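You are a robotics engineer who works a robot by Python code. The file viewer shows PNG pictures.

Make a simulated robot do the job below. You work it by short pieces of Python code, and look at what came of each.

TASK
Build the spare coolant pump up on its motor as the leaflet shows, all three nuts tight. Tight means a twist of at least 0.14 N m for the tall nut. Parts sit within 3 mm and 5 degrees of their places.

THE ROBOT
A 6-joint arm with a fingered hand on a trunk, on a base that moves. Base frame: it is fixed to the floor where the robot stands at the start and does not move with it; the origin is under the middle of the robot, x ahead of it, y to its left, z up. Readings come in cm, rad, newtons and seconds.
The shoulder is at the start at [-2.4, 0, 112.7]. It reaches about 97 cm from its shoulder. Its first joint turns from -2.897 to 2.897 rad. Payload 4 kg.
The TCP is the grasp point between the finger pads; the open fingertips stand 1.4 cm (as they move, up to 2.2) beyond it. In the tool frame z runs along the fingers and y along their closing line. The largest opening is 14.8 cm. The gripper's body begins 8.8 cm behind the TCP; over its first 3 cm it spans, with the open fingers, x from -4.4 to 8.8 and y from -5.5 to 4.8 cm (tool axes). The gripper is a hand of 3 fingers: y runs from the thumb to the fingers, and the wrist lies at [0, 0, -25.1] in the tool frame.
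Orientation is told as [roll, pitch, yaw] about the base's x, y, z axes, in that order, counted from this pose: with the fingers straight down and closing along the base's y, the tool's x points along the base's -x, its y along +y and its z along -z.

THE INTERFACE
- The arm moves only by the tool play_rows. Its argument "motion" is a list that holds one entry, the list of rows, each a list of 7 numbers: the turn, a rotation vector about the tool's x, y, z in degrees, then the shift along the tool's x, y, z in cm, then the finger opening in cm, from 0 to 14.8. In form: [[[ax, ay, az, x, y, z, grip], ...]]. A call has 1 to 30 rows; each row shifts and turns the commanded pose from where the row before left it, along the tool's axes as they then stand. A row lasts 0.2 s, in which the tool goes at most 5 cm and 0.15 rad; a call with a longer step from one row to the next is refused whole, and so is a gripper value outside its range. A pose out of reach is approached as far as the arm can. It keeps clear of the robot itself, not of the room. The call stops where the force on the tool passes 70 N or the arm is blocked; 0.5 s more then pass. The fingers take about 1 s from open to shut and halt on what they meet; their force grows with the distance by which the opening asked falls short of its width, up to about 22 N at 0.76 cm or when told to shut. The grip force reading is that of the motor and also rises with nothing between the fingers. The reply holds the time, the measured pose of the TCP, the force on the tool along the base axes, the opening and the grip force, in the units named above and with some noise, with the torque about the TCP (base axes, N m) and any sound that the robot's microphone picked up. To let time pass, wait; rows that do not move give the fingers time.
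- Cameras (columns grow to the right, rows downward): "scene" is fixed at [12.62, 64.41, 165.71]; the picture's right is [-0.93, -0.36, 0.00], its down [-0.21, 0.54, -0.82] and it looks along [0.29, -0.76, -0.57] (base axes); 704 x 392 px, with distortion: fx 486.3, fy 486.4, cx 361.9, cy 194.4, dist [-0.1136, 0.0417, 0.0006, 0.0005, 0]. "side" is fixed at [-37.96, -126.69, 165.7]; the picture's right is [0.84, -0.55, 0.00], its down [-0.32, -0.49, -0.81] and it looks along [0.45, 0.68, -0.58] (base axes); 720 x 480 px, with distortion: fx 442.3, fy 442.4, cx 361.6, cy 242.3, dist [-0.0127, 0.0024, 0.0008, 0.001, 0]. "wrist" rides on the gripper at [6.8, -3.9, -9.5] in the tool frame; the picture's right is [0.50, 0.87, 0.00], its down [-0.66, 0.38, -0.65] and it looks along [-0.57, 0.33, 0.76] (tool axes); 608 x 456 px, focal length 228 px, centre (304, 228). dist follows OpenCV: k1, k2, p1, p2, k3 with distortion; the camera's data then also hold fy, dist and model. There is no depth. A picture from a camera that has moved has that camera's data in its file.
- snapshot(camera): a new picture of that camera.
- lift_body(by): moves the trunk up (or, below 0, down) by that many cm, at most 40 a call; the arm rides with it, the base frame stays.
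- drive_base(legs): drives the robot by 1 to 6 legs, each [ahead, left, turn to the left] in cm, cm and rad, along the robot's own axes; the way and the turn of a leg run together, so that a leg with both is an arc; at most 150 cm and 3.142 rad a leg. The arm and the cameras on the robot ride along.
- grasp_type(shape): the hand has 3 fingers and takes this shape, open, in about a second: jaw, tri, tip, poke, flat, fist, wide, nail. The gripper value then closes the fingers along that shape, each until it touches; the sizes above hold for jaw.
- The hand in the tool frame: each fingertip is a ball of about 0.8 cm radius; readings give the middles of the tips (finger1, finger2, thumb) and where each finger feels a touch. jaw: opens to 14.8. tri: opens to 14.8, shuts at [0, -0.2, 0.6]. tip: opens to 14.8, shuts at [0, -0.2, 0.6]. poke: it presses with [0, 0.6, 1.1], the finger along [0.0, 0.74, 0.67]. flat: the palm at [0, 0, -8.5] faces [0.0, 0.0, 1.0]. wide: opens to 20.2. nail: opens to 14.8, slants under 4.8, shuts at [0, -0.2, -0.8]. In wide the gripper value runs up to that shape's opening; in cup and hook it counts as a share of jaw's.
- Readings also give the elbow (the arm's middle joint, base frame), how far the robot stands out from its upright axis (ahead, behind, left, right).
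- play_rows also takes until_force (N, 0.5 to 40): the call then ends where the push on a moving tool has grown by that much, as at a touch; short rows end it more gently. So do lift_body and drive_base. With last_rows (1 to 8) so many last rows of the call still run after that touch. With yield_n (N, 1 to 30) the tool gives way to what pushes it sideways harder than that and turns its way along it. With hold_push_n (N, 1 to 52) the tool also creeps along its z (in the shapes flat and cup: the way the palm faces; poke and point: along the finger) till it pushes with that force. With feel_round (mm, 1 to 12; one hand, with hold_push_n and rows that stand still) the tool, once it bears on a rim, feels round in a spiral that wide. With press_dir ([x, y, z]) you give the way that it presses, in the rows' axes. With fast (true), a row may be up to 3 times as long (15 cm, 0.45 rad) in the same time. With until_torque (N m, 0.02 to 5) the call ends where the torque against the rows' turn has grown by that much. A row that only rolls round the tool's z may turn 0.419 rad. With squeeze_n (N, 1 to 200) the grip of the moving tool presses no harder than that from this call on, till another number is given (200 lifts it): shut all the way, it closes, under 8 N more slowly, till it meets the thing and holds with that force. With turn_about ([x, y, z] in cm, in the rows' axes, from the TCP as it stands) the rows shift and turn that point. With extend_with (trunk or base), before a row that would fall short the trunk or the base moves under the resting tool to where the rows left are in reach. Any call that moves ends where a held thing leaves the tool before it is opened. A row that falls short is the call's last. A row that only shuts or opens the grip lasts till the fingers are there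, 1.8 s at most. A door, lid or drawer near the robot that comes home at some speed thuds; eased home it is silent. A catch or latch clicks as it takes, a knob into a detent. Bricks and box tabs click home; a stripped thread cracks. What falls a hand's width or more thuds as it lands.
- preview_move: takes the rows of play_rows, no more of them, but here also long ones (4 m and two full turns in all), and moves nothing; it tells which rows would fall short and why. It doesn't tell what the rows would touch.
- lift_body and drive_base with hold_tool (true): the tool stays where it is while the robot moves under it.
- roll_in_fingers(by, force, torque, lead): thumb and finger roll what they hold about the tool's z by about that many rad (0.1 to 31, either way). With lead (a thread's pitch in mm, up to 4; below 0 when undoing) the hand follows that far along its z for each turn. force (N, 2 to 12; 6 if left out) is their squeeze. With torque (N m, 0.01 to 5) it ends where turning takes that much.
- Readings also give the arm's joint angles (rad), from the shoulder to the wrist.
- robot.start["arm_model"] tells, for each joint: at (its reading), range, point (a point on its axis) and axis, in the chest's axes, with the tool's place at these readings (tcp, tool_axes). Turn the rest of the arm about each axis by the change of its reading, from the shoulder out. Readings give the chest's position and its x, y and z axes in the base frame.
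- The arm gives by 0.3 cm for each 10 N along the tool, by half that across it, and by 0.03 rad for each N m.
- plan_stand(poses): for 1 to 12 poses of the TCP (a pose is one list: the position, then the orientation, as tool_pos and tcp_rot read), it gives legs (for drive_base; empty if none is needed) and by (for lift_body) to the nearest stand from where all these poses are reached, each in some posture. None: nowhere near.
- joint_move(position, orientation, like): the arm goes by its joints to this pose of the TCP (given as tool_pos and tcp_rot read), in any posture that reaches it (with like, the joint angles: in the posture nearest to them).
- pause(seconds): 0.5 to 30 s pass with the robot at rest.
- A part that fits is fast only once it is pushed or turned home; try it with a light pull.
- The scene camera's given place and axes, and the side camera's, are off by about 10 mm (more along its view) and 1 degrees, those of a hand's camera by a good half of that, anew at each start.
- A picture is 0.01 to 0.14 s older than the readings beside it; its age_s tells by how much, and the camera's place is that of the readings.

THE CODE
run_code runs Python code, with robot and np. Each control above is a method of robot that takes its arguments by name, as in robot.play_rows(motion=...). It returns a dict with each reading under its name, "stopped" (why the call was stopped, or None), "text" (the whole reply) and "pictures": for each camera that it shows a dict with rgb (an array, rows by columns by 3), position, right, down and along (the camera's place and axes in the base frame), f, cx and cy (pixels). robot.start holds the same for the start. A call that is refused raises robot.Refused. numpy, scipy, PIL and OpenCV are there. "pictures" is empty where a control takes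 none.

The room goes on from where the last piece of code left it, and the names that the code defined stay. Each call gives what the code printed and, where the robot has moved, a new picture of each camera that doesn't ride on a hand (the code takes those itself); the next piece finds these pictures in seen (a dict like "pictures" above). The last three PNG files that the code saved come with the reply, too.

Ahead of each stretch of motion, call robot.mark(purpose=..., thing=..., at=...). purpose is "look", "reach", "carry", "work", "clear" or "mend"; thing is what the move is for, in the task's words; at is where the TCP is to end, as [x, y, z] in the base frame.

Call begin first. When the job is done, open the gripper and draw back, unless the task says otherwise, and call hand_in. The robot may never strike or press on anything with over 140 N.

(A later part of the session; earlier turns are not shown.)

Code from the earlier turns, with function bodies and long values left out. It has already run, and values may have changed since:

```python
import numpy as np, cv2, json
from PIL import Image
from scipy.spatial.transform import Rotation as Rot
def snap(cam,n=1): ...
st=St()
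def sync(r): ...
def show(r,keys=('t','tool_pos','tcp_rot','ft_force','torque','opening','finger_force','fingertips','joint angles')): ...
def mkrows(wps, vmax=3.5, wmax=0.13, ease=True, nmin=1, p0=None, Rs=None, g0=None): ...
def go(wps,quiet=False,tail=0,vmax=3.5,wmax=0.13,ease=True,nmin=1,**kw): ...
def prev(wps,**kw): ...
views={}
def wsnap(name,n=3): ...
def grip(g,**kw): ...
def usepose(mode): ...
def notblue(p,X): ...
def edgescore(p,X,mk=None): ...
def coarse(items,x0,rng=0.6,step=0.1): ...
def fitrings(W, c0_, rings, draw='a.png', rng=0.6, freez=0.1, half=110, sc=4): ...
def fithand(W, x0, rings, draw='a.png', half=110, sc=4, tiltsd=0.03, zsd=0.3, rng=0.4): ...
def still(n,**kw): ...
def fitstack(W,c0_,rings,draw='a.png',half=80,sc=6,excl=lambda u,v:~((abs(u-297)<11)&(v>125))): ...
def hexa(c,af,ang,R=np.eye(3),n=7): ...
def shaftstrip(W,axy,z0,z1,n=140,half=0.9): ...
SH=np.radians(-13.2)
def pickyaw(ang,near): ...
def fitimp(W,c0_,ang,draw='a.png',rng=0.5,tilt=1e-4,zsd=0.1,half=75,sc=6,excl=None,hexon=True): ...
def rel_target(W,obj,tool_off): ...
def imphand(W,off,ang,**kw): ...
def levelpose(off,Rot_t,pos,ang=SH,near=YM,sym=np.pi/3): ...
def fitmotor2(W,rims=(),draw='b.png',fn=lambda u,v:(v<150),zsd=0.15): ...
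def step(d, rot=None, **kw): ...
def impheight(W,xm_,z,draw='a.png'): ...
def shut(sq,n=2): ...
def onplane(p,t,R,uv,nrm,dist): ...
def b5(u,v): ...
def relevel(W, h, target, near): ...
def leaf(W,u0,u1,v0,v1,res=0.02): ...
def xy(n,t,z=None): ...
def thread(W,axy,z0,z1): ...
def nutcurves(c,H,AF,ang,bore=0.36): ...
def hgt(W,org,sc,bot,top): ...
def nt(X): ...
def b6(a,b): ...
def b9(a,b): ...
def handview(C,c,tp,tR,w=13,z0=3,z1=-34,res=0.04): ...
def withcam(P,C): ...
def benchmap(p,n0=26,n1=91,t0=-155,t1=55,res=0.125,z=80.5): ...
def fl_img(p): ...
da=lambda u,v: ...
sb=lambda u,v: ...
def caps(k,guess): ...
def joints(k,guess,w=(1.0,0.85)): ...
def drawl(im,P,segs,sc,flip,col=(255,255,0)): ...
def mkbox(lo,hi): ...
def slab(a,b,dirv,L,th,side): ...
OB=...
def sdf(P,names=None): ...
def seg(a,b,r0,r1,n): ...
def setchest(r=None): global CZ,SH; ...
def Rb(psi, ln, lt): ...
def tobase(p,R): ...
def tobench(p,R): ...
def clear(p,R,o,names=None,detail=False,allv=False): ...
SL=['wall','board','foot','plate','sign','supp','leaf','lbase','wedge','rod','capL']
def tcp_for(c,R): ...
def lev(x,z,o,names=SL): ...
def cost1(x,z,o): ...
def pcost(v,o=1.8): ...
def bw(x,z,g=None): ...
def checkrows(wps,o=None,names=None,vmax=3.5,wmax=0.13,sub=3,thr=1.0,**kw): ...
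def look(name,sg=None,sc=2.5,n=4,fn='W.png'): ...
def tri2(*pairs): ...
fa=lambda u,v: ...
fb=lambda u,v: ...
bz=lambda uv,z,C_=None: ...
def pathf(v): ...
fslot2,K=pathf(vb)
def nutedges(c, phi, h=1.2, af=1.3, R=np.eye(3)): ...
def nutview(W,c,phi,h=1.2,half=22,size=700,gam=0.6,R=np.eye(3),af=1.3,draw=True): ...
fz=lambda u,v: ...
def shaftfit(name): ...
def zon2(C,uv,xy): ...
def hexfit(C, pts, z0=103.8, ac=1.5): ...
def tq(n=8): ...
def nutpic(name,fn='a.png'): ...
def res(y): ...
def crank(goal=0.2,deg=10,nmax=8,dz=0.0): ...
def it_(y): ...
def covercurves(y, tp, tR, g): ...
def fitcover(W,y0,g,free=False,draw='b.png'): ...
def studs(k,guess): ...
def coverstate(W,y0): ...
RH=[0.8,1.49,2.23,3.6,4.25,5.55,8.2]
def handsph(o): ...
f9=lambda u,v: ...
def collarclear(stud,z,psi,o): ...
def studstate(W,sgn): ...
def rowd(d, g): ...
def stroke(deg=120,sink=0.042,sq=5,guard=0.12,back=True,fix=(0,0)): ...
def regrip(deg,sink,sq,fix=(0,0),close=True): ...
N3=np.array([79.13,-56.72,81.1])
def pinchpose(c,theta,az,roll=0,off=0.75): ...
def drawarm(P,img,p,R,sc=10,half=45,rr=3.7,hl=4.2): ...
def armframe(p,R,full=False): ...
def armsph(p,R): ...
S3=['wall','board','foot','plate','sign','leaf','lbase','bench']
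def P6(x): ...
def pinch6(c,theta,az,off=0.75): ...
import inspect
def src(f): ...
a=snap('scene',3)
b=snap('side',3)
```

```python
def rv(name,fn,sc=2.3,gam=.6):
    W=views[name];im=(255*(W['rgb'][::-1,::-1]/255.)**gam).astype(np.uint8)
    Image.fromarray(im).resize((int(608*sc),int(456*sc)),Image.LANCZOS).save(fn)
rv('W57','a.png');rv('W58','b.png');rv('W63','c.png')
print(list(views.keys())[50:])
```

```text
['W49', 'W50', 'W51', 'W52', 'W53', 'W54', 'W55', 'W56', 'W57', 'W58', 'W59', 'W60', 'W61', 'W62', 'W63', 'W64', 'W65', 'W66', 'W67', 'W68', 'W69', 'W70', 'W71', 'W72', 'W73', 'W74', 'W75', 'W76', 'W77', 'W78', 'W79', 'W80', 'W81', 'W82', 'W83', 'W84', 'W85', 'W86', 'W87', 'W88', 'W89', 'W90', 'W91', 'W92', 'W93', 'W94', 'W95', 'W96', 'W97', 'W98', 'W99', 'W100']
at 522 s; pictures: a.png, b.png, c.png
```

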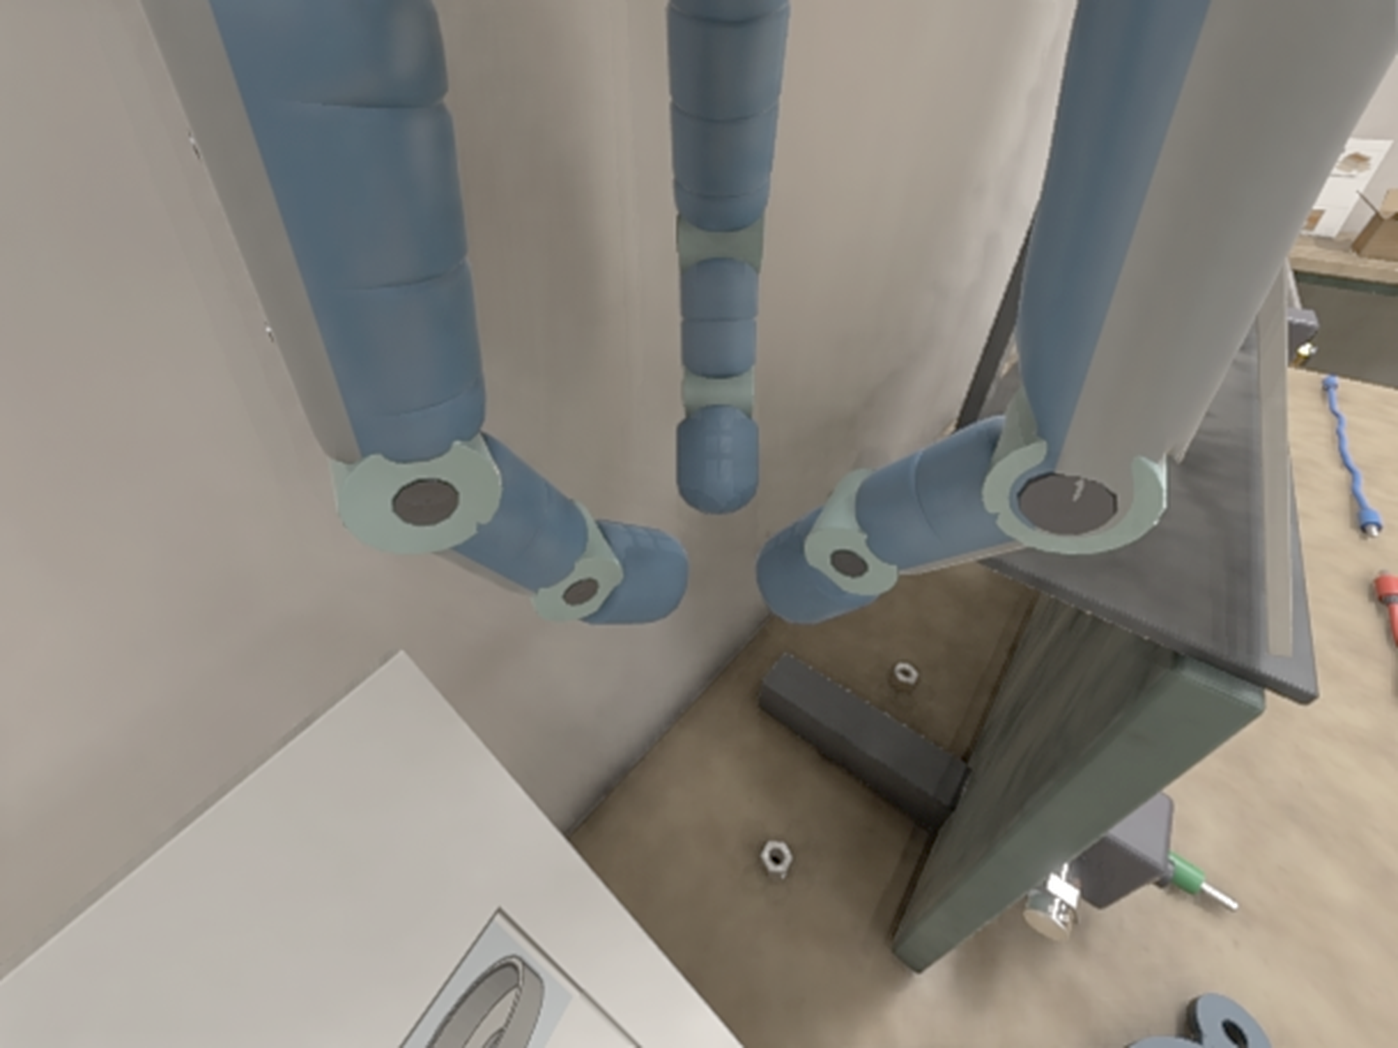

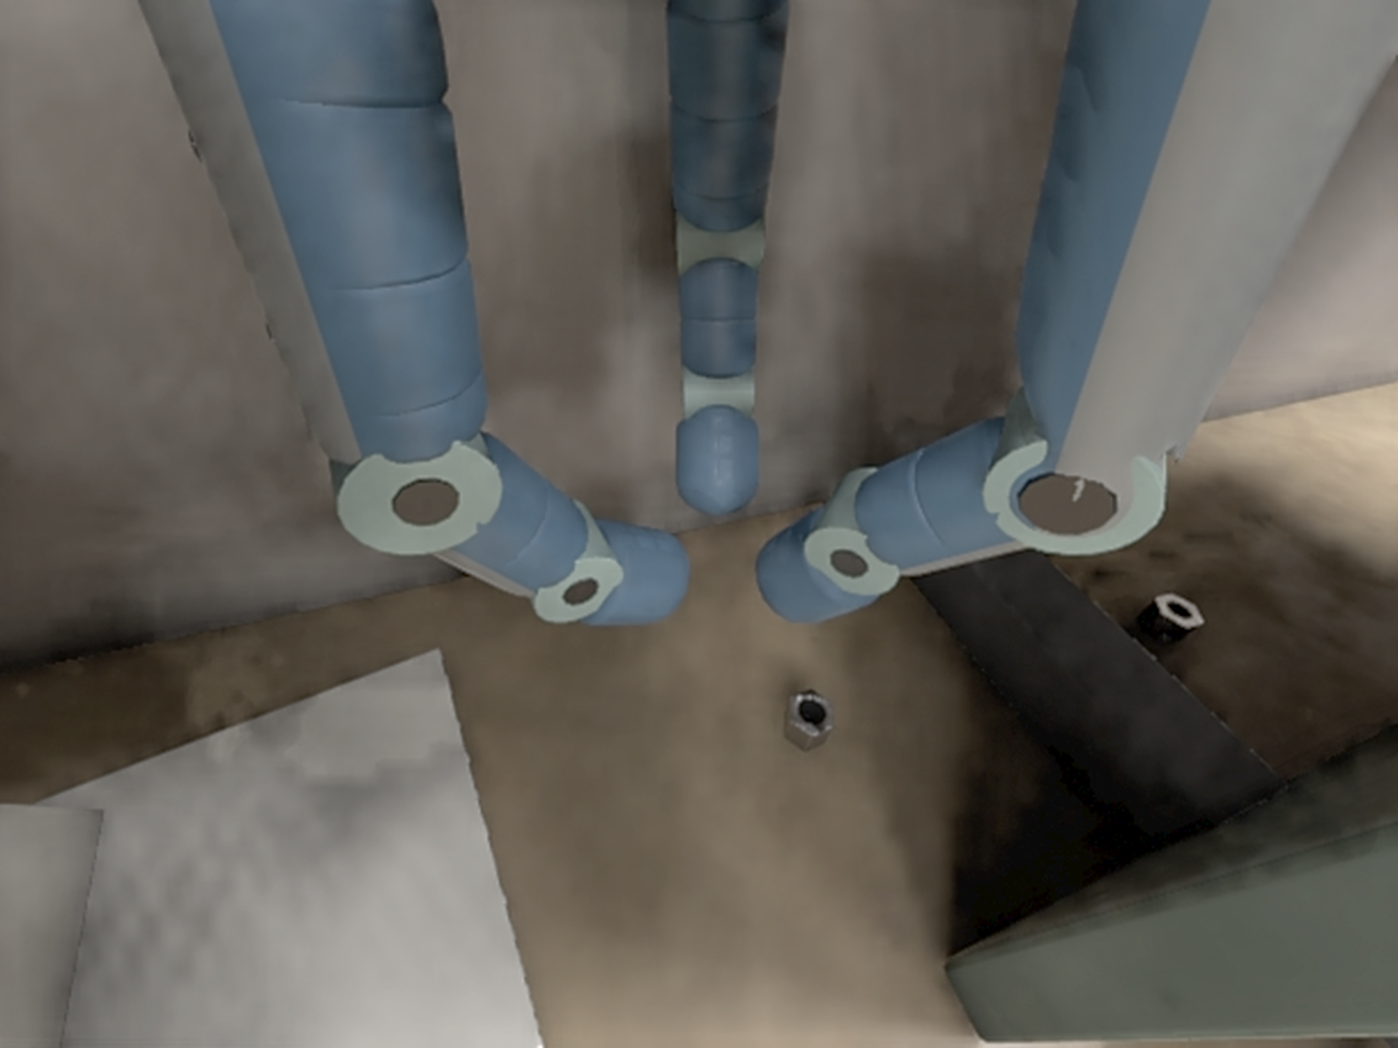

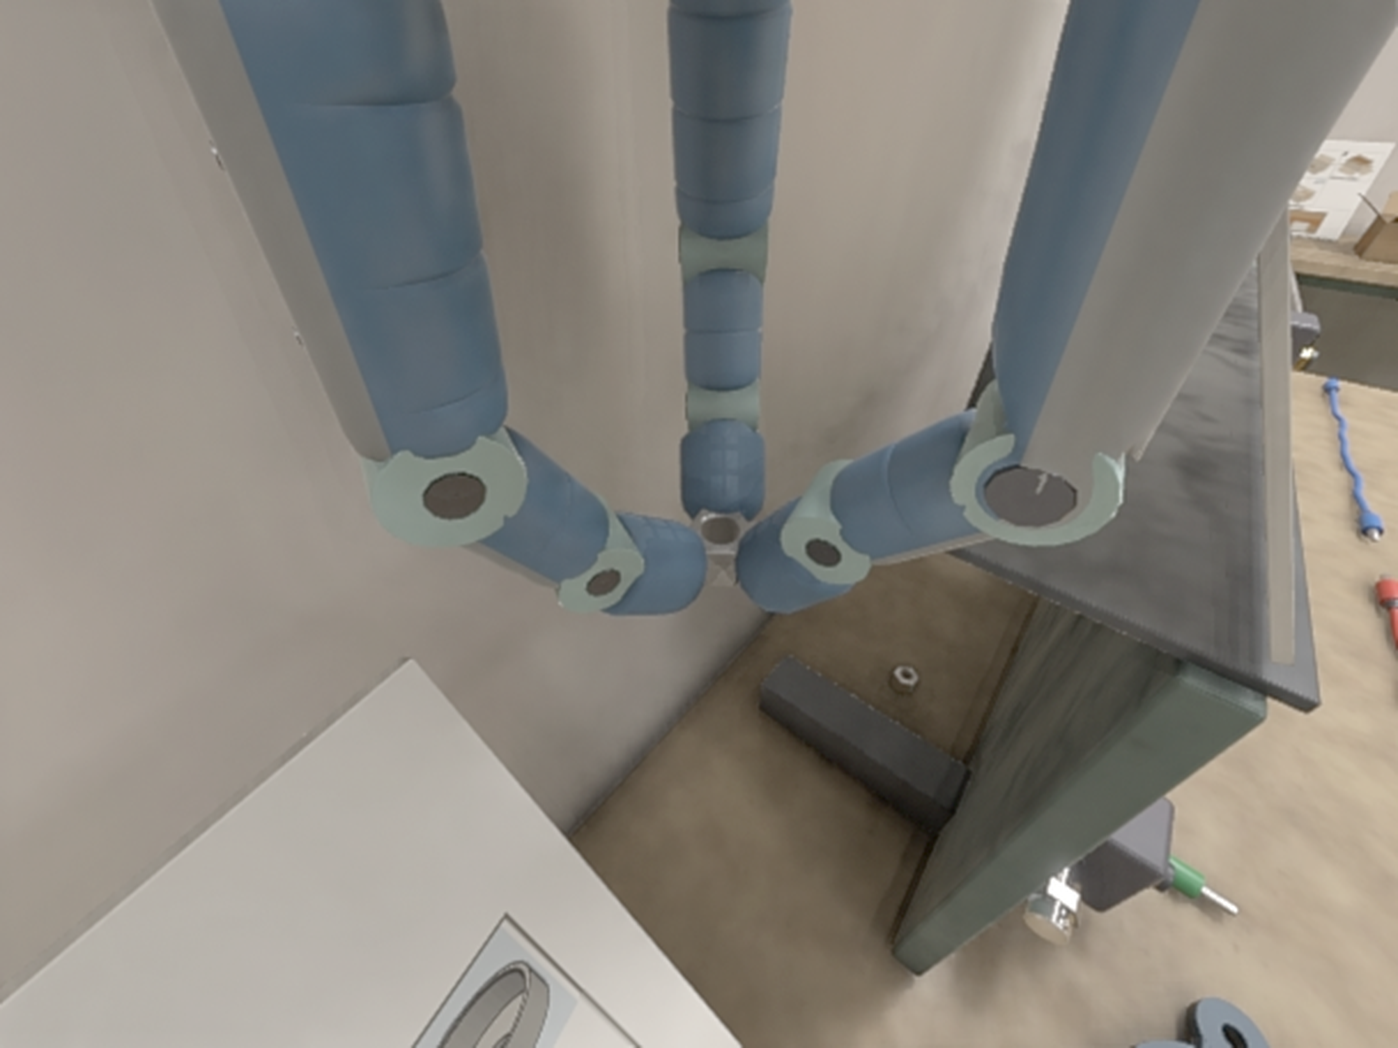

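```python
from scipy.optimize import least_squares
import time
setchest()
print(SH)
xg=pinch6(N3+[0.15,-0.2,0.15],47,92);print('N3',N3,'goal',xg.round(2))
xpre=xg.copy();xpre[2]+=1.6;xpre[1]+=0.3
for nm,x in (('goal',xg),('pre',xpre)): print(nm,clear(*P6(x),2.1,S3,detail=1.2))
def x6(z): f=fslot2(-z);return np.array([f[0],f[1],z,*f[2:]])
xs=x6(100);print(clear(*P6(xs),1.8,S3,detail=1.5))
def optpath(X0,o,m=0.9,fixend=(True,True),w=6,names=S3,nfev=25,sm=0.15):
    K=len(X0);sc=np.array([1,1,1,8,4,4.])
    def full(v):
        X=X0.copy();X[1:-1]=v.reshape(-1,6)*sc;return X
    def pen(x,oo):
        d,dist=clear(*P6(x),oo,names,allv=True)
        return np.r_[w*np.maximum(0,m-d)/3,w*max(0,dist-70.8)]
    os_=np.broadcast_to(o,(K,))
    def res(v):
        X=full(v);r=[pen(X[i],os_[i]) for i in range(1,K-1)]+[pen((X[i]+X[i+1])/2,os_[i]) for i in range(K-1)]
        Y=X/sc;return np.concatenate(r+[sm*3*(Y[2:]-2*Y[1:-1]+Y[:-2]).ravel(),sm*(Y[1:]-Y[:-1]).ravel()])
    nP=len(pen(X0[0],os_[0]))
    def jac(v):
        X=full(v);J=np.zeros((len(res(v)),len(v)));e=1e-3
        def dp(x,oo):
            b=pen(x,oo);return np.array([(pen(x+np.eye(6)[k]*sc*e,oo)-b)/e for k in range(6)]).T
        for i in range(1,K-1): J[(i-1)*nP:i*nP,(i-1)*6:i*6]=dp(X[i],os_[i])
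        off=(K-2)*nP
        for i in range(K-1):
            D=dp((X[i]+X[i+1])/2,os_[i])/2
            for j in (i,i+1):
                if 0<j<K-1: J[off+i*nP:off+(i+1)*nP,(j-1)*6:j*6]=D
        off+=(K-1)*nP
        for i in range(K-2):
            for j,c in ((i,1),(i+1,-2),(i+2,1)):
                if 0<j<K-1: J[off+i*6:off+i*6+6,(j-1)*6:j*6]=np.eye(6)*c*sm*3
        off+=(K-2)*6
        for i in range(K-1):
            for j,c in ((i,-1),(i+1,1)):
                if 0<j<K-1: J[off+i*6:off+i*6+6,(j-1)*6:j*6]=np.eye(6)*c*sm
        return J
    s=least_squares(res,(X0[1:-1]/sc).ravel(),jac,max_nfev=nfev)
    return full(s.x)
def interp(Xs,K):
    Xs=np.array(Xs);sc=np.array([1,1,1,8,4,4.]);L=np.r_[0,np.cumsum(np.linalg.norm(np.diff(Xs/sc,axis=0),axis=1))]
    return np.array([np.interp(np.linspace(0,L[-1],K),L,Xs[:,k]) for k in range(6)]).T
def report(X,o,names=S3):
    os_=np.broadcast_to(o,(len(X),))
    for x,oo in zip(X,os_):
        d,dist=clear(*P6(x),oo,names,detail=5);print(x.round(1).tolist(),dist,d[:3])
t0=time.time()
X0=interp([xs,x6(96),x6(92),x6(89),[81,-45,87,135,-2,18],[80,-51,85.5,105,-1,34],xpre],18)
XA=optpath(X0,1.8);print(time.time()-t0);report(XA,1.8)
```

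```text
[ 12.86 -20.88 112.75]
N3 [ 79.13 -56.72  81.1 ] goal [ 79.28 -57.03  82.17  92.    -1.64  46.97]
goal ([(-0.3, 'foot', 'f270'), (-0.25, 'foot', 'f30'), (-0.11, 'board', 'f270'), (0.32, 'bench', 'f30'), (0.33, 'bench', 'f270'), (0.51, 'board', 'palm'), (0.67, 'plate', 'hous'), (0.76, 'leaf', 'hous'), (1.0, 'board', 'fore'), (1.18, 'board', 'neck'), (1.2, 'plate', 'fore')], np.float64(69.5))
pre ([(-0.11, 'board', 'f270'), (-0.02, 'plate', 'hous'), (0.51, 'board', 'palm'), (0.53, 'plate', 'neck'), (0.54, 'leaf', 'hous'), (0.96, 'foot', 'f30'), (1.2, 'foot', 'f270')], np.float64(69.1))
([], np.float64(71.1))
8.642477035522461
[83.0, -39.3, 100.0, 132.4, -4.1, 7.0] 71.1 [(1.68, 'leaf', 'f30'), (1.82, 'wall', 'palm'), (2.02, 'wall', 'f150')]
[82.9, -39.3, 97.5, 138.2, -4.0, 7.9] 70.5 [(1.24, 'leaf', 'palm'), (1.46, 'leaf', 'f30'), (1.66, 'plate', 'f270')]
[82.9, -39.3, 95.1, 143.7, -3.3, 8.7] 70.5 [(0.9, 'leaf', 'palm'), (1.41, 'wall', 'f150'), (1.57, 'leaf', 'f30')]
[82.9, -39.5, 92.9, 148.4, -2.4, 9.7] 70.7 [(0.91, 'plate', 'palm'), (0.92, 'leaf', 'palm'), (1.1, 'wall', 'f150')]
[82.9, -40.0, 90.9, 152.0, -1.8, 10.9] 70.8 [(0.88, 'plate', 'palm'), (0.91, 'wall', 'f150'), (1.01, 'leaf', 'cam')]
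[82.9, -40.9, 89.2, 153.7, -1.7, 12.2] 70.8 [(0.86, 'plate', 'palm'), (0.89, 'leaf', 'cam'), (0.89, 'leaf', 'neck')]
[82.9, -42.1, 87.8, 152.4, -2.1, 13.9] 70.8 [(0.92, 'wall', 'f150'), (0.98, 'plate', 'palm'), (1.08, 'leaf', 'cam')]
[83.1, -43.4, 86.8, 148.9, -2.7, 16.0] 70.8 [(0.96, 'wall', 'f150'), (0.99, 'leaf', 'cam'), (1.22, 'plate', 'neck')]
[83.4, -44.4, 86.3, 143.8, -3.6, 18.0] 70.8 [(0.92, 'plate', 'neck'), (0.94, 'wall', 'f150'), (1.0, 'leaf', 'cam')]
[83.9, -45.0, 86.1, 137.7, -5.4, 19.6] 70.6 [(0.82, 'plate', 'neck'), (0.89, 'leaf', 'cam'), (0.89, 'wall', 'f150')]
[84.5, -45.0, 86.5, 132.9, -9.3, 20.7] 69.5 [(0.85, 'plate', 'neck'), (0.88, 'leaf', 'cam'), (0.89, 'wall', 'f150')]
[85.0, -45.3, 87.0, 131.7, -15.9, 22.7] 67.2 [(0.76, 'leaf', 'hous'), (0.78, 'plate', 'neck'), (0.97, 'leaf', 'cam')]
[85.5, -46.6, 87.1, 132.2, -21.6, 28.0] 65.5 [(0.96, 'wall', 'f150'), (0.97, 'plate', 'neck'), (1.03, 'leaf', 'neck')]
[85.8, -48.6, 86.8, 132.1, -26.0, 34.5] 64.6 [(0.85, 'wall', 'f150'), (0.89, 'leaf', 'neck'), (0.95, 'plate', 'neck')]
[85.9, -51.3, 86.3, 129.5, -27.9, 40.3] 64.8 [(0.9, 'wall', 'f30'), (0.96, 'wall', 'f150'), (1.07, 'plate', 'neck')]
[85.6, -54.1, 85.6, 121.5, -25.6, 44.3] 66.0 [(0.64, 'board', 'neck'), (0.76, 'leaf', 'hous'), (0.8, 'plate', 'neck')]
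[83.7, -56.5, 84.2, 107.1, -18.4, 48.5] 67.3 [(0.42, 'leaf', 'hous'), (0.57, 'board', 'neck'), (0.63, 'plate', 'hous')]
[79.3, -56.7, 83.8, 92.0, -1.6, 47.0] 69.1 [(-0.02, 'board', 'f270'), (-0.02, 'plate', 'hous'), (0.51, 'board', 'palm')]
at 522 s; pictures: none, as the robot has not moved
```

```python
from scipy.optimize import minimize
NB=[k for k in S3 if k!='bench']
def pinchR(c,theta,az,roll=0,off=0.75):
    p,R=pinchpose(c,theta,az,roll=roll,off=off);return p,R
def split(p,R,o):
    d,dist=clear(p,R,o,NB,allv=True);return d[:51].min(),d[51:].min(),dist
def bestp(c,o=1.9,bias=0.45):
    best=None
    for x0 in ([47,92],[50,100],[49,110]):
        def f(v):
            a,b,dist=split(*pinchR(c,v[0],v[1]),o);return -min(a+bias,b)+max(0,dist-71)
        s=minimize(f,x0,method='Nelder-Mead',options=dict(xatol=.05,fatol=.003))
        if best is None or s.fun<best.fun: best=s
    return best.x,split(*pinchR(c,*best.x),o)
for dn in (0,1,2,3):
    for dt in (0,-1,-2,-3,-4.5):
        c=np.array([N3[0]+dn,N3[1]+dt,80.95]);v,s=bestp(c);print(dn,dt,v.round(1),np.round(s,2))
print(RH)
for o in (1.4,2.1):
    H,l=handsph(o);print(H[[0,6,12,16,34,40,46,50]].round(2))
```

```text
0 0 [44.8 93.3] [-0.41  0.04 69.04]
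0 -1 [47.2 89.6] [-0.01  0.45 70.3 ]
0 -2 [50.6 88.1] [ 0.11  0.62 71.  ]
0 -3 [53.8 89. ] [ 0.04  0.5  71.  ]
0 -4.5 [62.8 90.9] [-0.12 -0.38 70.99]
1 0 [44.7 93.3] [-0.4   0.05 70.  ]
1 -1 [47.2 91.2] [ 0.1   0.55 70.78]
1 -2 [51.7 91.5] [ 0.42  0.87 70.86]
1 -3 [55.1 91.9] [ 0.73  0.82 71.  ]
1 -4.5 [62.9 94.6] [ 0.59 -0.39 70.62]
2 0 [44.4 93.2] [-0.38  0.07 70.97]
2 -1 [46.9 93.6] [-0.04  0.42 71.  ]
2 -2 [51.3 94.1] [ 0.31  0.77 71.  ]
2 -3 [55.2 94.7] [ 0.61  0.79 71.  ]
2 -4.5 [62.9 96.2] [ 0.53 -0.4  70.99]
3 0 [44.2 96.6] [-0.54 -0.09 70.99]
3 -1 [46.7 96.9] [-0.21  0.25 71.  ]
3 -2 [51.2 97.1] [ 0.18  0.64 71.  ]
3 -3 [55.3 97.6] [ 0.47  0.72 71.  ]
3 -4.5 [63.  98.8] [ 0.45 -0.43 70.98]
[0.8, 1.49, 2.23, 3.6, 4.25, 5.55, 8.2]
[[ 2.94  1.7  -9.3   1.  ]
 [ 4.09  2.36 -3.95  0.95]
 [ 2.83  1.63 -0.79  0.85]
 [ 1.3   0.75  0.55  0.8 ]
 [-0.   -3.4  -9.3   1.15]
 [-0.   -4.83 -3.95  1.05]
 [-0.   -2.65 -1.3   0.85]
 [-0.   -1.5   0.55  0.8 ]]
[[ 2.94  1.7  -9.3   1.  ]
 [ 4.24  2.45 -4.    0.95]
 [ 3.05  1.76 -0.8   0.85]
 [ 1.6   0.92  0.55  0.8 ]
 [-0.   -3.4  -9.3   1.15]
 [-0.   -5.05 -4.    1.05]
 [-0.   -2.95 -1.31  0.85]
 [-0.   -1.85  0.55  0.8 ]]
at 522 s; pictures: none, as the robot has not moved
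```

```python
c=np.array([N3[0]+0.05,N3[1]-0.2,81.2])
for th in (45.5,46.5,47.5):
    for az in (86,88,90):
        p,R=pinchR(c,th,az);d,dist=clear(p,R,2.0,NB,detail=1.0);print(th,az,dist,d)
for th,dz,dt in ((50,1.0,-1),(52,1.6,-1.3),(52,1.6,-1.8),(55,2.6,-2.3)):
    p,R=pinchR(c+[0.3,dt,dz],th,91);d,dist=clear(p,R,2.0,NB,detail=1.2);print(th,dz,dt,dist,d)
```

```text
45.5 86 71.2 [(-0.32, 'foot', 'f270'), (0.04, 'foot', 'f30'), (0.26, 'plate', 'hous'), (0.3, 'board', 'f270'), (0.84, 'plate', 'fore'), (0.92, 'board', 'fore')]
45.5 88 70.6 [(-0.32, 'foot', 'f270'), (-0.05, 'foot', 'f30'), (0.14, 'board', 'f270'), (0.19, 'plate', 'hous'), (0.81, 'plate', 'fore'), (0.85, 'board', 'fore'), (0.91, 'board', 'palm')]
45.5 90 70.0 [(-0.28, 'foot', 'f270'), (-0.11, 'foot', 'f30'), (-0.02, 'board', 'f270'), (0.14, 'plate', 'hous'), (0.65, 'board', 'fore'), (0.68, 'board', 'palm'), (0.8, 'plate', 'fore')]
46.5 86 71.2 [(-0.4, 'foot', 'f270'), (-0.04, 'foot', 'f30'), (0.31, 'board', 'f270'), (0.66, 'plate', 'hous')]
46.5 88 70.6 [(-0.4, 'foot', 'f270'), (-0.13, 'foot', 'f30'), (0.14, 'board', 'f270'), (0.59, 'plate', 'hous'), (0.92, 'board', 'palm')]
46.5 90 70.0 [(-0.37, 'foot', 'f270'), (-0.2, 'foot', 'f30'), (-0.02, 'board', 'f270'), (0.54, 'plate', 'hous'), (0.68, 'board', 'palm'), (0.94, 'board', 'fore'), (0.99, 'leaf', 'hous')]
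47.5 86 71.2 [(-0.48, 'foot', 'f270'), (-0.12, 'foot', 'f30'), (0.31, 'board', 'f270')]
47.5 88 70.6 [(-0.48, 'foot', 'f270'), (-0.22, 'foot', 'f30'), (0.14, 'board', 'f270'), (0.87, 'leaf', 'hous'), (0.92, 'board', 'palm'), (1.0, 'plate', 'hous')]
47.5 90 70.0 [(-0.45, 'foot', 'f270'), (-0.28, 'foot', 'f30'), (-0.02, 'board', 'f270'), (0.68, 'board', 'palm'), (0.68, 'leaf', 'hous'), (0.94, 'plate', 'hous')]
50 1.0 -1 70.0 [(0.2, 'board', 'f270'), (0.6, 'plate', 'hous'), (0.76, 'foot', 'f270'), (0.84, 'board', 'palm'), (0.84, 'foot', 'f30'), (0.93, 'leaf', 'hous'), (1.01, 'board', 'fore'), (1.13, 'plate', 'fore')]
52 1.6 -1.3 69.9 [(0.2, 'board', 'f270'), (0.66, 'leaf', 'hous'), (0.75, 'plate', 'hous'), (0.83, 'board', 'palm')]
52 1.6 -1.8 70.0 [(0.2, 'board', 'f270'), (0.47, 'plate', 'hous'), (0.83, 'board', 'fore'), (0.83, 'board', 'palm'), (0.92, 'plate', 'fore'), (1.15, 'leaf', 'hous')]
55 2.6 -2.3 69.9 [(0.2, 'board', 'f270'), (0.59, 'plate', 'hous'), (0.83, 'board', 'palm'), (0.86, 'leaf', 'hous'), (1.15, 'board', 'fore')]
at 522 s; pictures: none, as the robot has not moved
```

```python
xpre=pinch6(c+[0.6,-1.3,1.6],52,91.5)
print(xpre.round(2),clear(*P6(xpre),1.8,S3,detail=1.2))
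X0=XA.copy();X0[-1]=xpre;X0=interp(X0,28)
t0=time.time();XB=optpath(X0,1.8,m=1.15,w=8,nfev=60,sm=0.15);print(time.time()-t0);report(XB,1.8)
for x in XB:
    p,R=P6(x);Wp=p-25.1*R[:,2];cam=p+R@[6.8,-3.9,-9.5];print(Wp.round(1),cam.round(1))
```

```text
[ 79.78 -58.25  83.73  91.5   -1.36  51.98] ([(0.51, 'board', 'f270'), (0.69, 'leaf', 'hous'), (0.75, 'plate', 'hous'), (1.06, 'board', 'palm')], np.float64(70.0))
55.11343574523926
[83.0, -39.3, 100.0, 132.4, -4.1, 7.0] 71.1 [(1.68, 'leaf', 'f30'), (1.82, 'wall', 'palm'), (2.02, 'wall', 'f150')]
[83.0, -39.3, 98.5, 135.0, -4.7, 7.4] 70.5 [(1.47, 'leaf', 'palm'), (1.56, 'leaf', 'f30'), (1.74, 'plate', 'f270')]
[83.1, -39.3, 97.1, 137.2, -4.4, 7.4] 70.6 [(1.26, 'leaf', 'palm'), (1.63, 'leaf', 'f30'), (1.63, 'wall', 'f150')]
[83.3, -39.3, 95.6, 138.7, -4.0, 7.3] 70.8 [(1.22, 'leaf', 'palm'), (1.32, 'wall', 'f150'), (1.5, 'wall', 'palm')]
[83.4, -39.1, 94.0, 140.5, -3.6, 7.2] 70.8 [(1.06, 'plate', 'palm'), (1.07, 'leaf', 'palm'), (1.14, 'wall', 'f150')]
[83.0, -39.0, 92.2, 145.8, -2.6, 6.9] 70.8 [(1.05, 'leaf', 'palm'), (1.05, 'plate', 'palm'), (1.1, 'leaf', 'cam')]
[82.6, -39.0, 90.6, 152.2, -1.5, 7.0] 70.8 [(1.15, 'leaf', 'cam'), (1.15, 'wall', 'f150'), (1.16, 'leaf', 'palm')]
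[82.5, -39.7, 89.0, 156.1, -1.2, 7.9] 70.8 [(1.09, 'leaf', 'neck'), (1.1, 'plate', 'palm'), (1.15, 'wall', 'f150')]
[82.5, -41.3, 87.7, 155.6, -1.2, 11.7] 70.8 [(1.13, 'leaf', 'neck'), (1.14, 'plate', 'palm'), (1.15, 'wall', 'f150')]
[82.6, -43.2, 86.9, 151.9, -1.5, 16.4] 70.8 [(1.16, 'wall', 'f150'), (1.2, 'leaf', 'neck'), (1.21, 'leaf', 'hous')]
[83.0, -45.0, 86.4, 145.8, -2.4, 20.8] 70.8 [(1.13, 'plate', 'neck'), (1.15, 'leaf', 'hous'), (1.16, 'wall', 'f150')]
[83.7, -45.7, 86.3, 135.8, -4.1, 22.6] 70.8 [(1.04, 'plate', 'neck'), (1.09, 'leaf', 'cam'), (1.1, 'wall', 'palm')]
[84.5, -44.9, 86.6, 126.2, -8.7, 20.8] 69.7 [(1.03, 'wall', 'palm'), (1.06, 'plate', 'neck'), (1.09, 'leaf', 'hous')]
[85.4, -44.1, 87.1, 123.6, -14.8, 19.1] 68.0 [(1.03, 'plate', 'neck'), (1.08, 'leaf', 'hous'), (1.15, 'wall', 'f150')]
[85.5, -44.6, 87.0, 125.3, -21.2, 22.0] 65.6 [(1.13, 'leaf', 'neck'), (1.17, 'wall', 'f150'), (1.21, 'plate', 'neck')]
[85.5, -45.9, 86.8, 127.8, -25.4, 26.4] 64.1 [(1.14, 'leaf', 'neck'), (1.14, 'plate', 'neck'), (1.24, 'wall', 'f150')]
[85.6, -47.3, 86.5, 129.3, -27.8, 30.7] 63.6 [(1.14, 'leaf', 'neck'), (1.15, 'plate', 'neck'), (1.22, 'wall', 'f150')]
[85.7, -48.7, 86.2, 129.5, -28.5, 34.3] 63.8 [(1.15, 'leaf', 'neck'), (1.17, 'wall', 'f150'), (1.19, 'plate', 'neck')]
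[85.7, -50.0, 86.0, 129.6, -28.2, 37.3] 64.2 [(1.15, 'wall', 'f150'), (1.16, 'wall', 'f30'), (1.17, 'leaf', 'neck')]
[85.7, -51.1, 86.1, 130.1, -27.6, 40.2] 64.7 [(1.14, 'wall', 'f150'), (1.16, 'wall', 'f30'), (1.18, 'leaf', 'hous')]
[85.7, -52.3, 86.6, 130.8, -27.9, 43.5] 64.8 [(0.99, 'board', 'neck'), (1.1, 'leaf', 'hous'), (1.14, 'plate', 'neck')]
[85.7, -54.5, 87.3, 131.5, -27.5, 48.1] 65.5 [(0.68, 'board', 'neck'), (0.68, 'plate', 'neck'), (0.93, 'leaf', 'hous')]
[85.7, -57.4, 87.6, 132.1, -25.6, 54.2] 66.9 [(0.74, 'board', 'neck'), (0.74, 'plate', 'neck'), (0.82, 'leaf', 'hous')]
[85.6, -58.8, 87.2, 130.7, -24.2, 57.6] 67.9 [(0.86, 'leaf', 'hous'), (0.93, 'board', 'neck'), (0.95, 'plate', 'hous')]
[85.1, -58.7, 85.9, 119.2, -21.8, 55.7] 68.2 [(0.85, 'foot', 'cam'), (0.89, 'leaf', 'hous'), (0.9, 'plate', 'hous')]
[84.3, -58.9, 84.3, 108.8, -16.1, 54.4] 69.5 [(0.98, 'board', 'fore'), (0.99, 'leaf', 'hous'), (1.01, 'foot', 'cam')]
[82.6, -59.1, 83.7, 101.7, -7.4, 54.2] 70.8 [(1.06, 'bench', 'cam'), (1.16, 'board', 'fore'), (1.16, 'foot', 'f30')]
[79.8, -58.2, 83.7, 91.5, -1.4, 52.0] 70.0 [(0.51, 'board', 'f270'), (0.69, 'leaf', 'hous'), (0.75, 'plate', 'hous')]
[ 81.2 -36.2 124.8] [ 77.  -32.4 108.3]
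[ 80.9 -36.  123.4] [ 76.7 -32.6 106.8]
[ 81.2 -36.  121.9] [ 76.7 -32.8 105.4]
[ 81.6 -36.1 120.5] [ 76.8 -33.  104. ]
[ 81.8 -36.  118.9] [ 76.7 -33.  102.4]
[ 81.9 -35.9 117.1] [ 76.1 -33.5 100.8]
[ 82.  -35.9 115.5] [ 75.5 -34.2  99.4]
[ 82.  -36.3 113.8] [ 75.1 -35.3  97.8]
[ 82.  -36.2 112.3] [ 75.2 -36.2  96.2]
[ 82.  -36.1 111. ] [ 75.5 -37.   94.8]
[ 82.  -36.1 109.9] [ 76.1 -37.5  93.5]
[ 81.9 -36.  109.4] [ 77.5 -37.1  92.6]
[ 80.8 -36.  109.8] [ 78.7 -35.7  92.5]
[ 79.1 -36.  110. ] [ 79.1 -35.   92.6]
[ 76.7 -35.4 108.6] [ 78.4 -35.5  91.3]
[ 75.1 -35.1 107. ] [ 77.8 -36.7  89.8]
[ 74.5 -35.  105.3] [ 77.7 -38.1  88.5]
[ 74.4 -35.2 104.1] [ 77.9 -39.3  87.5]
[ 74.7 -35.4 103.2] [ 78.  -40.4  86.8]
[ 75.  -35.6 102.6] [ 78.1 -41.4  86.5]
[ 75.1 -35.7 102.2] [ 78.1 -42.6  86.4]
[ 75.5 -36.5 101.5] [ 78.3 -44.7  86.4]
[ 76.4 -37.8 100.2] [ 78.5 -47.6  85.9]
[ 77.  -38.3  98.8] [ 78.8 -48.8  85. ]
[ 77.2 -38.5  98.5] [ 79.6 -47.8  84. ]
[ 78.3 -38.8  98.1] [ 80.5 -47.3  83. ]
[ 79.8 -38.8  98.2] [ 80.4 -47.   82.8]
[ 79.3 -38.5  99.2] [ 79.5 -45.9  83.4]
at 522 s; pictures: none, as the robot has not moved
```

```python
X0=interp(XB,26)
XC=optpath(X0,1.8,m=1.0,w=10,nfev=50,sm=0.28);report(XC,1.8)
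def finecheck(X,o,sub=4,names=S3):
    out=[]
    for i in range(len(X)-1):
        best=min((clear(*P6(X[i]+(X[i+1]-X[i])*s),o,names)[0],s) for s in np.arange(sub)/sub);out.append(round(best[0],2))
    print(out)
finecheck(XC,1.8)
def wp(x,g=None): p,R=tobase(*P6(x));return (p,R,g)
p0,R0_=tobench(st.p,st.R);print(p0)
leg1=[(st.p+[0,0,1.6],None,2.1),(st.p+[0,0,3.6],None,2.1),bw([62,-22,115,-1,2],110.5,1.8),bw([75,-33,117,-2.5,5],110.5,1.8),bw([80.5,-37.3,118,-3.5,7],108.5,1.8),bw(fslot2(-104),104,1.8)]
checkrows(leg1[1:],1.8,[k for k in OB if k!='pump'],vmax=3.0);prev(leg1,vmax=3.0)
```

```text
[83.0, -39.3, 100.0, 132.4, -4.1, 7.0] 71.1 [(1.68, 'leaf', 'f30'), (1.82, 'wall', 'palm'), (2.02, 'wall', 'f150')]
[83.1, -39.2, 97.8, 135.6, -4.6, 7.2] 70.5 [(1.32, 'leaf', 'palm'), (1.57, 'leaf', 'f30'), (1.79, 'wall', 'f150')]
[83.2, -39.1, 95.6, 139.3, -4.1, 7.0] 70.6 [(1.05, 'leaf', 'palm'), (1.42, 'wall', 'f150'), (1.64, 'wall', 'palm')]
[83.2, -39.0, 93.5, 144.0, -3.1, 6.9] 70.8 [(0.97, 'leaf', 'palm'), (0.98, 'plate', 'palm'), (1.1, 'wall', 'f150')]
[82.9, -39.1, 91.5, 149.2, -2.2, 7.4] 70.8 [(1.03, 'wall', 'f150'), (1.06, 'plate', 'palm'), (1.1, 'leaf', 'cam')]
[82.6, -39.7, 89.7, 153.6, -1.5, 8.8] 70.8 [(0.97, 'plate', 'palm'), (0.98, 'leaf', 'cam'), (0.98, 'leaf', 'neck')]
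[82.5, -41.0, 88.3, 155.0, -1.2, 11.4] 70.8 [(1.03, 'plate', 'palm'), (1.07, 'leaf', 'neck'), (1.11, 'leaf', 'cam')]
[82.6, -42.6, 87.3, 152.8, -1.4, 14.8] 70.8 [(1.18, 'wall', 'f150'), (1.21, 'plate', 'palm'), (1.31, 'leaf', 'cam')]
[83.0, -44.2, 86.6, 147.1, -2.5, 18.1] 70.8 [(1.05, 'plate', 'neck'), (1.1, 'wall', 'f150'), (1.13, 'leaf', 'cam')]
[83.7, -45.1, 86.4, 138.8, -4.4, 20.4] 70.7 [(0.94, 'plate', 'neck'), (0.95, 'leaf', 'cam'), (0.97, 'wall', 'f150')]
[84.5, -45.1, 86.6, 130.7, -8.3, 21.1] 69.8 [(0.97, 'leaf', 'cam'), (0.98, 'wall', 'f150'), (0.99, 'plate', 'neck')]
[85.1, -44.7, 86.9, 126.4, -14.0, 20.7] 68.1 [(0.85, 'leaf', 'hous'), (0.89, 'plate', 'neck'), (1.09, 'leaf', 'cam')]
[85.4, -45.0, 86.9, 125.5, -20.4, 22.9] 65.8 [(1.06, 'plate', 'neck'), (1.19, 'leaf', 'neck'), (1.26, 'wall', 'f150')]
[85.6, -46.1, 86.7, 126.6, -24.9, 26.8] 64.4 [(1.03, 'plate', 'neck'), (1.15, 'leaf', 'neck'), (1.22, 'wall', 'f150')]
[85.6, -47.8, 86.4, 128.4, -27.4, 31.6] 63.9 [(1.05, 'plate', 'neck'), (1.18, 'leaf', 'neck'), (1.19, 'wall', 'f150')]
[85.7, -49.6, 86.4, 129.7, -28.4, 36.5] 64.0 [(1.13, 'leaf', 'neck'), (1.14, 'plate', 'neck'), (1.16, 'wall', 'f150')]
[85.8, -51.4, 86.6, 130.7, -28.5, 41.4] 64.5 [(1.08, 'wall', 'f150'), (1.09, 'wall', 'f30'), (1.11, 'board', 'neck')]
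[85.8, -53.2, 87.1, 131.5, -28.2, 45.9] 65.1 [(0.95, 'board', 'neck'), (0.98, 'leaf', 'hous'), (0.98, 'plate', 'neck')]
[85.8, -55.3, 87.5, 132.2, -27.5, 50.0] 65.9 [(0.65, 'board', 'neck'), (0.7, 'plate', 'neck'), (0.88, 'leaf', 'hous')]
[85.8, -57.4, 87.4, 131.4, -25.6, 53.7] 67.1 [(0.78, 'leaf', 'hous'), (0.8, 'board', 'neck'), (0.84, 'plate', 'neck')]
[85.5, -58.5, 86.6, 125.9, -23.9, 56.1] 67.8 [(0.82, 'leaf', 'hous'), (0.87, 'board', 'neck'), (0.89, 'plate', 'hous')]
[85.0, -58.8, 85.7, 116.1, -21.3, 55.6] 68.3 [(0.87, 'foot', 'cam'), (0.89, 'leaf', 'hous'), (0.93, 'plate', 'hous')]
[84.3, -59.0, 84.6, 108.6, -16.3, 54.8] 69.3 [(0.98, 'foot', 'cam'), (0.98, 'leaf', 'hous'), (0.98, 'plate', 'hous')]
[83.1, -59.0, 83.9, 102.7, -10.5, 54.2] 70.2 [(1.08, 'board', 'fore'), (1.1, 'leaf', 'hous'), (1.11, 'plate', 'hous')]
[81.6, -58.8, 83.5, 97.2, -5.2, 53.3] 70.6 [(1.08, 'plate', 'hous'), (1.15, 'leaf', 'hous'), (1.18, 'foot', 'f30')]
[79.8, -58.2, 83.7, 91.5, -1.4, 52.0] 70.0 [(0.51, 'board', 'f270'), (0.69, 'leaf', 'hous'), (0.75, 'plate', 'hous')]
[np.float64(1.44), np.float64(1.1), np.float64(0.97), np.float64(0.96), np.float64(0.98), np.float64(0.93), np.float64(0.99), np.float64(1.11), np.float64(0.94), np.float64(0.81), np.float64(0.92), np.float64(0.79), np.float64(1.02), np.float64(1.0), np.float64(1.05), np.float64(1.1), np.float64(0.98), np.float64(0.71), np.float64(0.65), np.float64(0.78), np.float64(0.82), np.float64(0.84), np.float64(0.98), np.float64(1.08), np.float64(0.78)]
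[ 49.48   0.51 104.47]
22 rows; min 1.38 row 21 [ 82.4 -38.7 104. ] ([(1.38, 'leaf', 'f30')], np.float64(70.8))
22 every row is in reach
fingertips at the last pose, as now bent (base frame): [[71.3, -55.0, 103.4], [72.5, -57.4, 103.9], [69.7, -56.6, 103.6]]
at 522 s; pictures: scene, side
```

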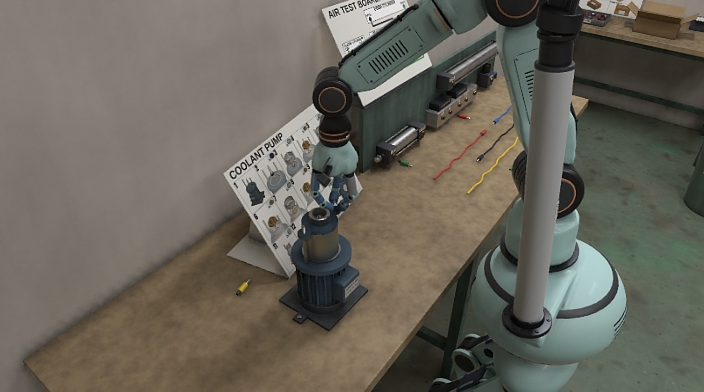

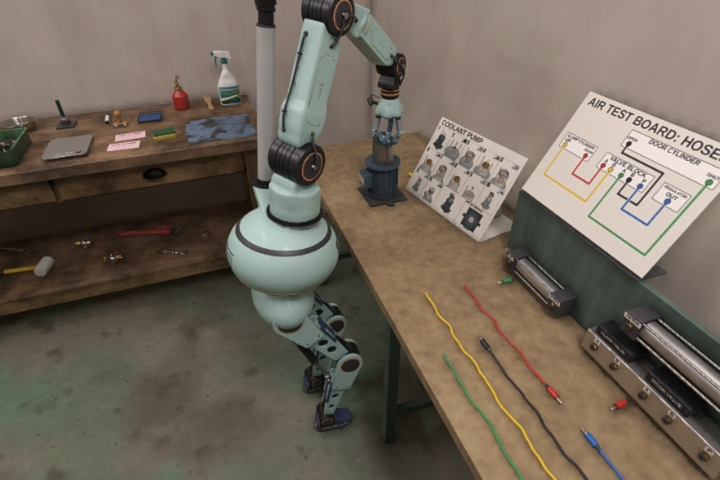

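```python
robot.mark(purpose='reach',thing='second stud nut (behind the air test board)',at=[float(v) for v in np.round(tobase(*P6(pinch6(c,46.5,88)))[0],1)])
r=go(leg1,vmax=3.0)
setchest();print(SH,tobench(st.p,st.R)[0])
W=wsnap('W101',4);usepose('pic');rv('W101','a.png')
rows=[];p,R=st.p,st.R
for x in XC:
    q,Q,_=wp(x);rows.append([*map(float,np.degrees(Rot.from_matrix(R.T@Q).as_rotvec())),*map(float,R.T@(q-p)),1.8]);p,R=q,Q
print(robot.preview_move(motion=[rows])['text'])
```

```text
stopped: None | t=527.0 tool_pos=[71.14, -56.54, 104.07] tcp_rot=[0.061, -0.166, -1.657] ft_force=[-0.5, -0.4, -0.3] torque=[-0.02, 0.03, 0.01] opening=1.93 finger_force=0.0 fingertips=[[1.39, 0.85, 0.67], [-1.48, 0.89, 0.6], [0.03, -1.7, 0.59]] joint angles=[0.202, 0.89, 0.0, 0.672, -0.108, 1.337, -0.342]
    ["joints allow a turn about the tool's z of: [3.316, -2.618]", 'stops so far: 1']
[ 12.86 -20.84 112.75] [ 82.43 -38.74 104.  ]
every row is in reach
fingertips at the last pose, as now bent (base frame): [[65.4, -75.4, 82.9], [63.7, -76.6, 84.9], [62.5, -74.7, 82.8]]
at 527 s; pictures: scene, side, a.png
```

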